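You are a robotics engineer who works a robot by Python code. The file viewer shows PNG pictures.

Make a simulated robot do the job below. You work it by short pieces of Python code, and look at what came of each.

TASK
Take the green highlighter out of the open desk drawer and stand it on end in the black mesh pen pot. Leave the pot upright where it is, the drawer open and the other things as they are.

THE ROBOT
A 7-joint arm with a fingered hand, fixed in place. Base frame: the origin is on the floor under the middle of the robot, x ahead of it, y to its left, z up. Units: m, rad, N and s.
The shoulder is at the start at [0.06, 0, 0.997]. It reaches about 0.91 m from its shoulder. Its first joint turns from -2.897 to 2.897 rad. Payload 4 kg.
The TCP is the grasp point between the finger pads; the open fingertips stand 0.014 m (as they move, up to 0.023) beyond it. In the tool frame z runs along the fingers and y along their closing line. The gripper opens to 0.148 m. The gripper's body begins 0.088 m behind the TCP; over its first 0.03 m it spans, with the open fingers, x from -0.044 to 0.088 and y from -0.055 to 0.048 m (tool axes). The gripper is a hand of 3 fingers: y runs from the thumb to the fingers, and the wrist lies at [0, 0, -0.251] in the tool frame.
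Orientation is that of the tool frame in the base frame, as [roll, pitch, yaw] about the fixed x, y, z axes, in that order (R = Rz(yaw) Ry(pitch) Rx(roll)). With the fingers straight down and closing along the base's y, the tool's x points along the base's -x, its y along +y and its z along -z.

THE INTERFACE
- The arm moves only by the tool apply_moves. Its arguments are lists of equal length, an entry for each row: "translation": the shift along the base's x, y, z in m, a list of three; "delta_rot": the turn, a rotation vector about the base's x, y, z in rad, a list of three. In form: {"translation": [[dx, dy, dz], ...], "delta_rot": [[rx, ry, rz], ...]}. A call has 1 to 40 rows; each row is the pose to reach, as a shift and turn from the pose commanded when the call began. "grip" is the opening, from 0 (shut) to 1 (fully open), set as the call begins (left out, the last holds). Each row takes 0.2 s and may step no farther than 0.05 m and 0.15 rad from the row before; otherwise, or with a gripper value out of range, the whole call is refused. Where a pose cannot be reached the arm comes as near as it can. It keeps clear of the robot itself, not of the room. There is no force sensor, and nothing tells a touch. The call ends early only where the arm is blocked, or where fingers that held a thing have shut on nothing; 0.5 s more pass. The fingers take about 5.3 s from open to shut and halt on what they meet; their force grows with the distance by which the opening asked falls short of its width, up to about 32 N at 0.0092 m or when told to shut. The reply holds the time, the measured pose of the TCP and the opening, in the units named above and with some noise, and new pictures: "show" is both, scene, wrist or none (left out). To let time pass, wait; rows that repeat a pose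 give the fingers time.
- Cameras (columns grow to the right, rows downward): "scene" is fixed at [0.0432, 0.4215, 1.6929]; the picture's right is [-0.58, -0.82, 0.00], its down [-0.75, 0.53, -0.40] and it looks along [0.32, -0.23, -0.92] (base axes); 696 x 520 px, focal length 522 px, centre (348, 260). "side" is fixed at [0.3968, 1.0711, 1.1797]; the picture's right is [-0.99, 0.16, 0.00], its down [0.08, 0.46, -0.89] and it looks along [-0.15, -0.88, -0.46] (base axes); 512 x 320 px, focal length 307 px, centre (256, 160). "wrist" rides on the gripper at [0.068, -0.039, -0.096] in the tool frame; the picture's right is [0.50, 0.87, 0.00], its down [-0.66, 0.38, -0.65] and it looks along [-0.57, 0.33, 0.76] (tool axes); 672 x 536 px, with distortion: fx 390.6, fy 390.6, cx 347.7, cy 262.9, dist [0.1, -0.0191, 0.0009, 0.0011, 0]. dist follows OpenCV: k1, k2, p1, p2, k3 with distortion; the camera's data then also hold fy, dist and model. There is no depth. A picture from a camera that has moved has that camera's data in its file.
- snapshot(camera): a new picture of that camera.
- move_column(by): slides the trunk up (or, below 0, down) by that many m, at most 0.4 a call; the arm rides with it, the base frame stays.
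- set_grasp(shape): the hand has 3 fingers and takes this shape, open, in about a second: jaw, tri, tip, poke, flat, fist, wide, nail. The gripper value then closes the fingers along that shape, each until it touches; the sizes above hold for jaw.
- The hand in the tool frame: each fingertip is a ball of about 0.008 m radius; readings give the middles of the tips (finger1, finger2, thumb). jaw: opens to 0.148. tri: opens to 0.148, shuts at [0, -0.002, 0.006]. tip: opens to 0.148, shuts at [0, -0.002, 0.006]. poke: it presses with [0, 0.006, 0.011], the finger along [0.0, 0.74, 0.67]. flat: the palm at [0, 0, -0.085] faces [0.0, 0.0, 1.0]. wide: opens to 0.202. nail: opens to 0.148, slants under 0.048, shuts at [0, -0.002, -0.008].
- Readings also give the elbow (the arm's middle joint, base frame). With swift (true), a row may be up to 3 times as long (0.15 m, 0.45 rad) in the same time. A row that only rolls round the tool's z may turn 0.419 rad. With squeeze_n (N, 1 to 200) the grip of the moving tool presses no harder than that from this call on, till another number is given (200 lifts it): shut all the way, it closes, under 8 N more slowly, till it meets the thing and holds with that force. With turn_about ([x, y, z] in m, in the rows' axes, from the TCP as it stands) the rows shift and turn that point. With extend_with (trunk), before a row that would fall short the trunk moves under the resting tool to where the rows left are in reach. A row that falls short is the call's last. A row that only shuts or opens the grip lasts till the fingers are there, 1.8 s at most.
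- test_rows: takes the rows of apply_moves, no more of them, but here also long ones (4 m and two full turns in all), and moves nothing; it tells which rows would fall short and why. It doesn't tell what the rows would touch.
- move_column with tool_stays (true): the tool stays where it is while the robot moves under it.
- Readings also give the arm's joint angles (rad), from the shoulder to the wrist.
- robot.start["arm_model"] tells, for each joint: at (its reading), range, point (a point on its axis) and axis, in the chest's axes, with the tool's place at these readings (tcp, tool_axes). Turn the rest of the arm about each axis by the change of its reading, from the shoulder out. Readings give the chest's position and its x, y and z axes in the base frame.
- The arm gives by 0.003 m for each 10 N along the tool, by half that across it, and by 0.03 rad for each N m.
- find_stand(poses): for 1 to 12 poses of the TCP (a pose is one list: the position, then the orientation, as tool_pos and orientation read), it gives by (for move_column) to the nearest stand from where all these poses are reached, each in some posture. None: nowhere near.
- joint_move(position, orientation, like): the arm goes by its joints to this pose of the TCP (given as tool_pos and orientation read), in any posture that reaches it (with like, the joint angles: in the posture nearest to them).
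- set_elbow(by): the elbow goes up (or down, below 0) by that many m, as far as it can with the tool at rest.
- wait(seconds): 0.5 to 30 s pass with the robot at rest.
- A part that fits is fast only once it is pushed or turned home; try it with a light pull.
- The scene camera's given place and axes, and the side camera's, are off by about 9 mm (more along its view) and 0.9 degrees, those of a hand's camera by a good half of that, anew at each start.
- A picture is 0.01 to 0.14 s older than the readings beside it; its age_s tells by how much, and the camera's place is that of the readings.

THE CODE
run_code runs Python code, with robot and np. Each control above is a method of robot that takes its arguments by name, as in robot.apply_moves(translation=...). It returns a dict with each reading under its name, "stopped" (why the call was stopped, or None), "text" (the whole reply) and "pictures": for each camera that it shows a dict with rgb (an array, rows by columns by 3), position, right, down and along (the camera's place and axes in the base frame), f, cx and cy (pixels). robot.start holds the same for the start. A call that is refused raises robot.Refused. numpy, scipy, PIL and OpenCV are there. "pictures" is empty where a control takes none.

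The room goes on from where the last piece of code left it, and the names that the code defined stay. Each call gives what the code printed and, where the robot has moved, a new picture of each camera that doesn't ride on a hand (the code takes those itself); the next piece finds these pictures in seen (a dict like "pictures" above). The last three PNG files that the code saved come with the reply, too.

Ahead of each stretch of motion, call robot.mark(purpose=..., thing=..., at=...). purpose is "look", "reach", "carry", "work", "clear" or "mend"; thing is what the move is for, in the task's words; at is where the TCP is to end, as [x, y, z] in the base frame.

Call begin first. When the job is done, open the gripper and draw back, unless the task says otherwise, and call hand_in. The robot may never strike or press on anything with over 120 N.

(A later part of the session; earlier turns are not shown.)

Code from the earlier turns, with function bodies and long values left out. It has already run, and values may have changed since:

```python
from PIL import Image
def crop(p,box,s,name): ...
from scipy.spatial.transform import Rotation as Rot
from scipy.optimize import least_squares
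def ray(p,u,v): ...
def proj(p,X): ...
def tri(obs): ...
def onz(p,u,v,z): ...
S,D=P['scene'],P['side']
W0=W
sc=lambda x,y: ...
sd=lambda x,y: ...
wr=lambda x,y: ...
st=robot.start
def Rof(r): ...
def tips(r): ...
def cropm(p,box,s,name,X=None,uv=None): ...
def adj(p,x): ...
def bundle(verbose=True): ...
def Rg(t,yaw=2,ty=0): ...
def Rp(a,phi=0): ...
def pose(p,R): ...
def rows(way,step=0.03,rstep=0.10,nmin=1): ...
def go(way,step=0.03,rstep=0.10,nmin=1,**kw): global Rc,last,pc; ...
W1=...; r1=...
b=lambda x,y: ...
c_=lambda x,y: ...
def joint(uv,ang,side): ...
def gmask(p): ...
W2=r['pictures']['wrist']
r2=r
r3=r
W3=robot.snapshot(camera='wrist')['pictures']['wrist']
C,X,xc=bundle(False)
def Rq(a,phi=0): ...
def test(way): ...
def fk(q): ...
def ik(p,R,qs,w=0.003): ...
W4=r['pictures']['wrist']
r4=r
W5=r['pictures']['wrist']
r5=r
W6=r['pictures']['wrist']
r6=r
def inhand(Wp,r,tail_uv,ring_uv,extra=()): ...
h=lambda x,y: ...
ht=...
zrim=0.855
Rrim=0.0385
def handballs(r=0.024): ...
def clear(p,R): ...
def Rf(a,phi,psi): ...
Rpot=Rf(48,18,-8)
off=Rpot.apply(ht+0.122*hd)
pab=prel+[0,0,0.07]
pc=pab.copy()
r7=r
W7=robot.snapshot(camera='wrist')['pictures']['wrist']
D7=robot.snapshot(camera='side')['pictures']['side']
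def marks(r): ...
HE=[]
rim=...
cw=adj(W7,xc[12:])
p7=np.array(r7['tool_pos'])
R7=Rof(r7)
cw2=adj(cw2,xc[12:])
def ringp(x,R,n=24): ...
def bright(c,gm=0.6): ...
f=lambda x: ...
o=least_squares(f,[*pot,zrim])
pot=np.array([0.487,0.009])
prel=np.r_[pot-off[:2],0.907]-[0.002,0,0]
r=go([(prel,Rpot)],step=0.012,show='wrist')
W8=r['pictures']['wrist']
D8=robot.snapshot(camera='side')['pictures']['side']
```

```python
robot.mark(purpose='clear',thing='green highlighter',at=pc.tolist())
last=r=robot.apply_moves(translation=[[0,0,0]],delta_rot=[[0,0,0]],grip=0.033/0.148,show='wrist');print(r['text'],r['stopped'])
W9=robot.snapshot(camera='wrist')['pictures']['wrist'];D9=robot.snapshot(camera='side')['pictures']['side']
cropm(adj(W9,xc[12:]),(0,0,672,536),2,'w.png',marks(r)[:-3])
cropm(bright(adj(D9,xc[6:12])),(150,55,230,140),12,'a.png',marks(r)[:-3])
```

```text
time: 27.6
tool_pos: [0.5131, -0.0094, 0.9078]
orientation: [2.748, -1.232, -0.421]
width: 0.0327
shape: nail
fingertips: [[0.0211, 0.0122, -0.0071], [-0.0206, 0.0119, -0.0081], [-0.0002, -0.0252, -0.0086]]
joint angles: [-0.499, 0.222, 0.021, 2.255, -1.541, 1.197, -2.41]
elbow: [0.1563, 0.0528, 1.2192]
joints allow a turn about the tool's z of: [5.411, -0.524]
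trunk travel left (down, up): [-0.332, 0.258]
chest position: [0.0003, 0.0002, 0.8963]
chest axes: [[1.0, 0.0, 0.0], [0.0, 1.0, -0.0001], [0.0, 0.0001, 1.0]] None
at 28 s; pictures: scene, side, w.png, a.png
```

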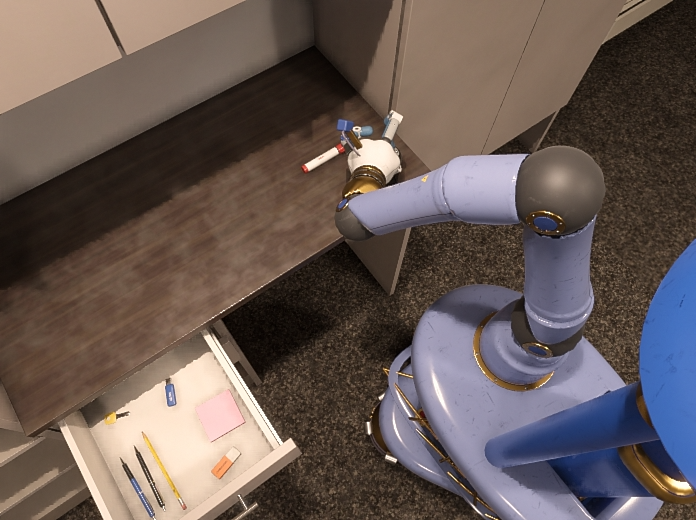

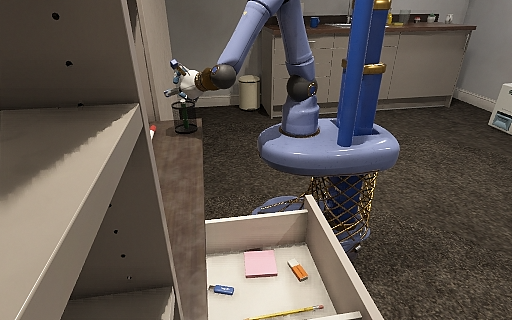

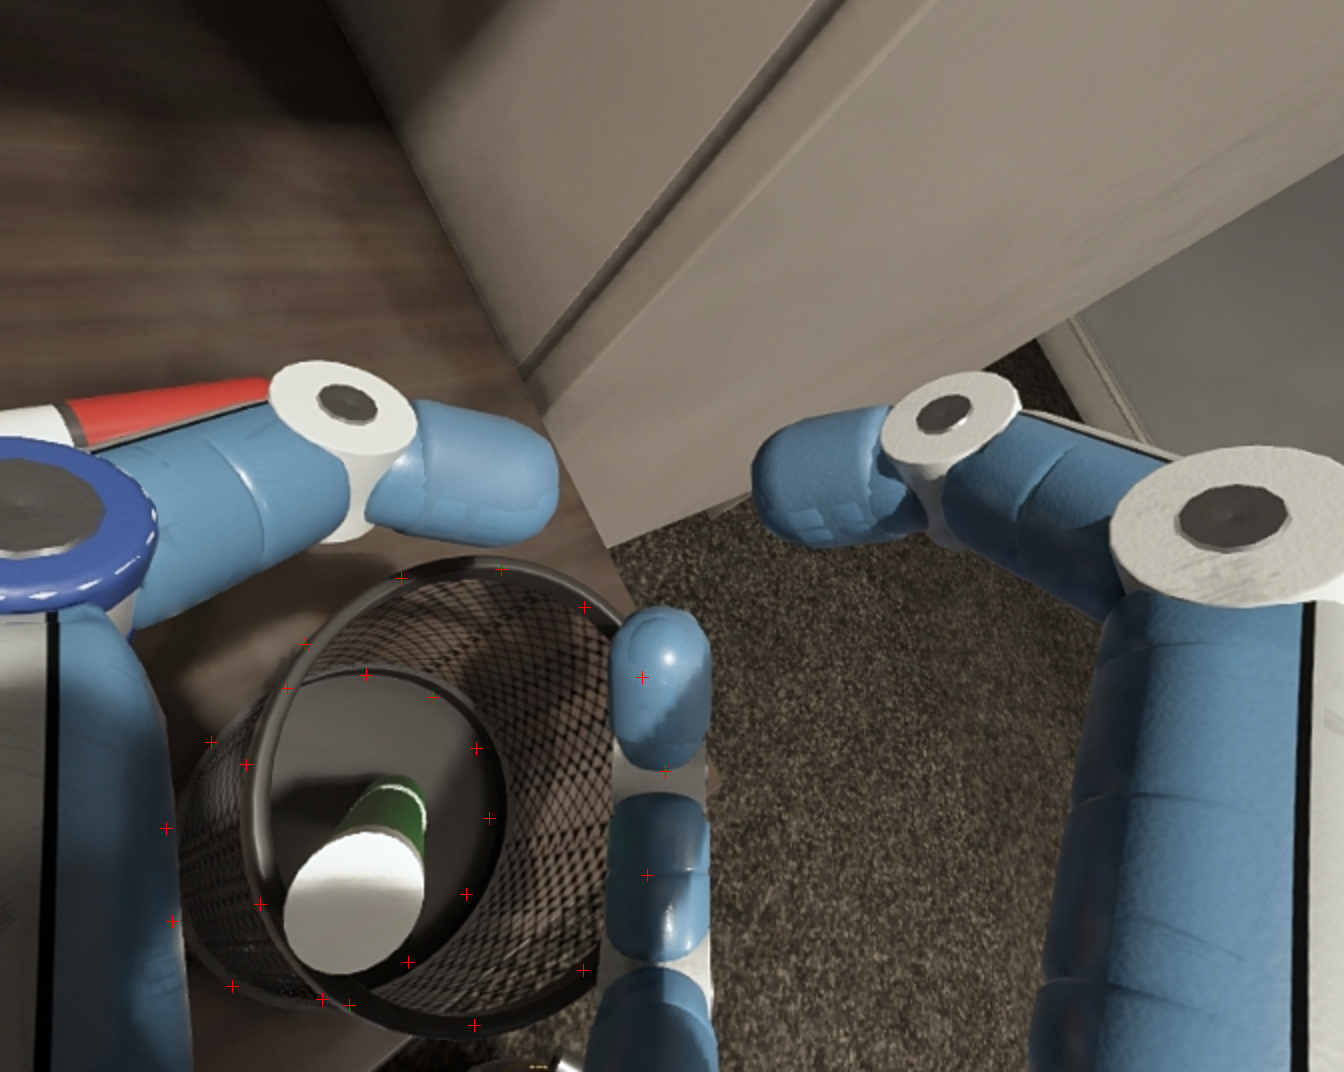

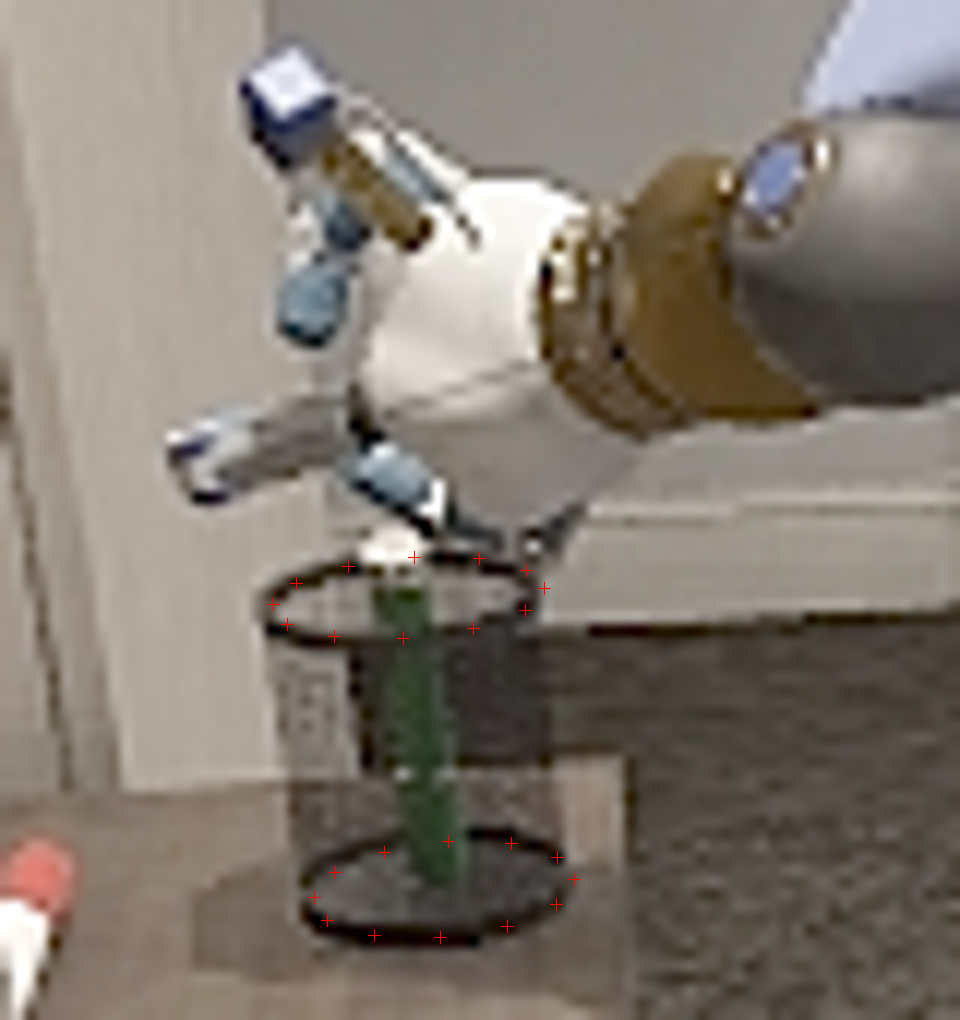

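```python
pend=np.array([0.45,0.17,1.03])
robot.mark(purpose='clear',thing='green highlighter',at=pend.tolist())
r=go([(pc+[0,0,0.075],Rpot),(pend,Rf(32,24,-8))],step=0.019,grip=1,show='wrist')
Sf=robot.snapshot(camera='scene')['pictures']['scene'];Df=robot.snapshot(camera='side')['pictures']['side']
cropm(bright(adj(Sf,xc[:6]),.8),(290,110,450,230),6,'a.png')
cropm(bright(adj(Df,xc[6:12])),(150,75,230,140),10,'b.png')
im=np.hstack([S['rgb'][300:520,40:320],Sf['rgb'][300:520,40:320]]);Image.fromarray(im).resize((1400,550),Image.BICUBIC).save('c.png')
```

```text
18 rows; time: 31.7
tool_pos: [0.4503, 0.169, 1.0296]
orientation: [2.83, -1.133, -0.224]
width: 0.1481
shape: nail
fingertips: [[0.0704, 0.0403, 0.0055], [-0.071, 0.0405, 0.006], [0.0002, -0.0819, 0.005]]
joint angles: [-0.705, 0.017, 0.276, 1.981, -1.203, 1.384, -2.897]
elbow: [0.084, 0.0361, 1.2302]
joints allow a turn about the tool's z of: [5.76, 0.0]
trunk travel left (down, up): [-0.332, 0.258]
chest position: [0.0003, 0.0001, 0.8963]
chest axes: [[1.0, 0.0, 0.0], [0.0, 1.0, 0.0], [0.0, 0.0, 1.0]]
at 32 s; pictures: scene, side, a.png, b.png, c.png
```

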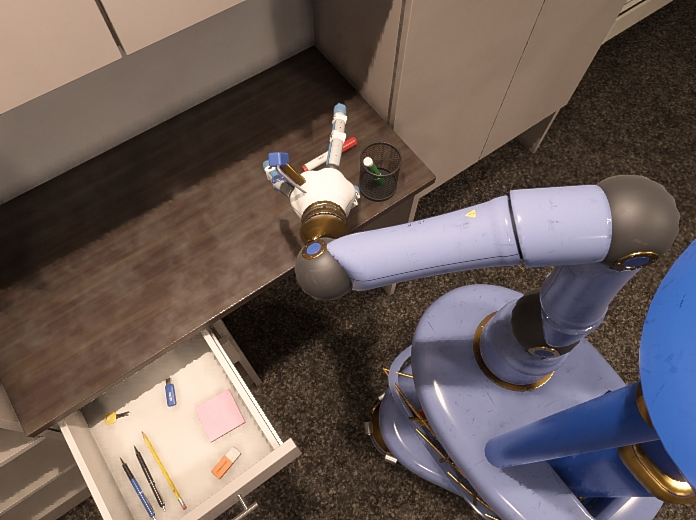

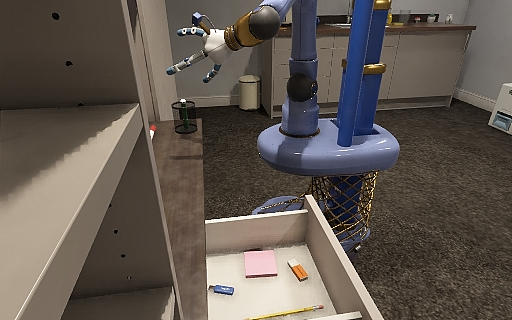

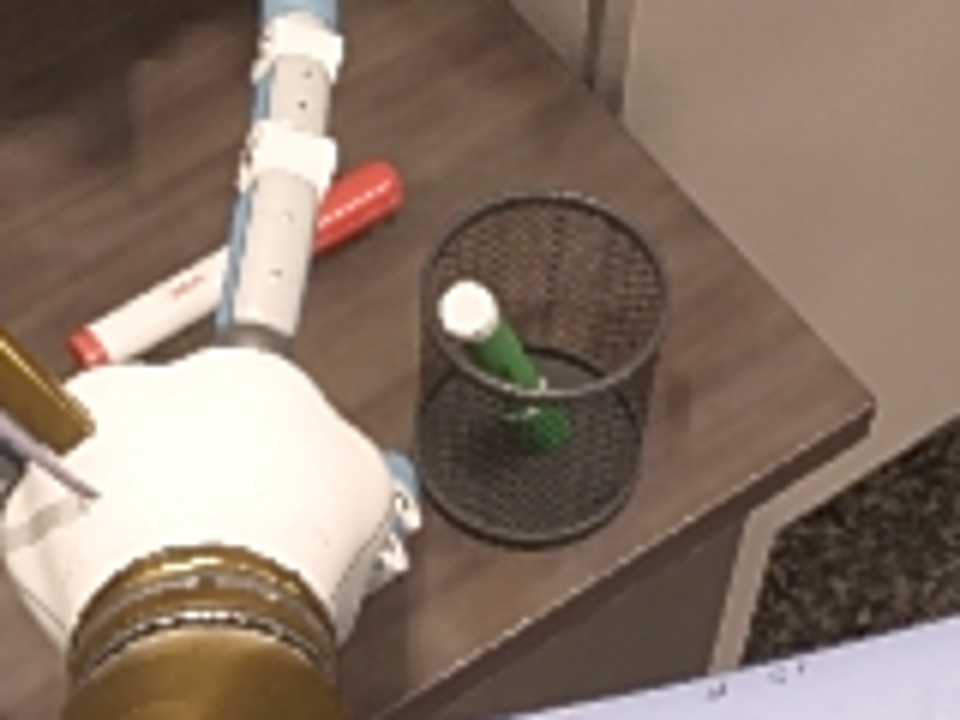

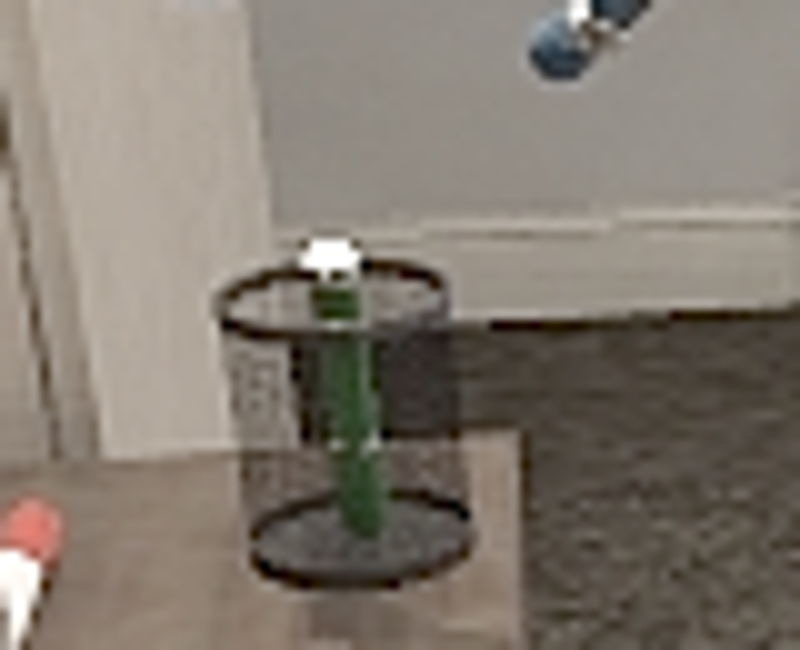

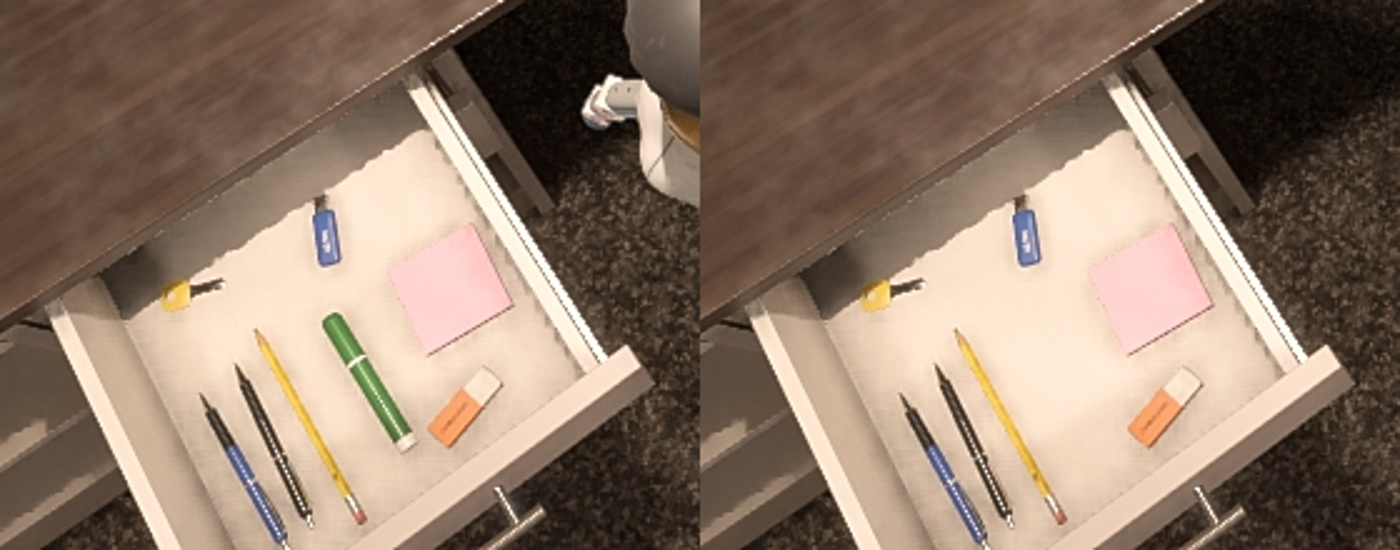

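Request:
hand_in()

```text
Handed in.
```

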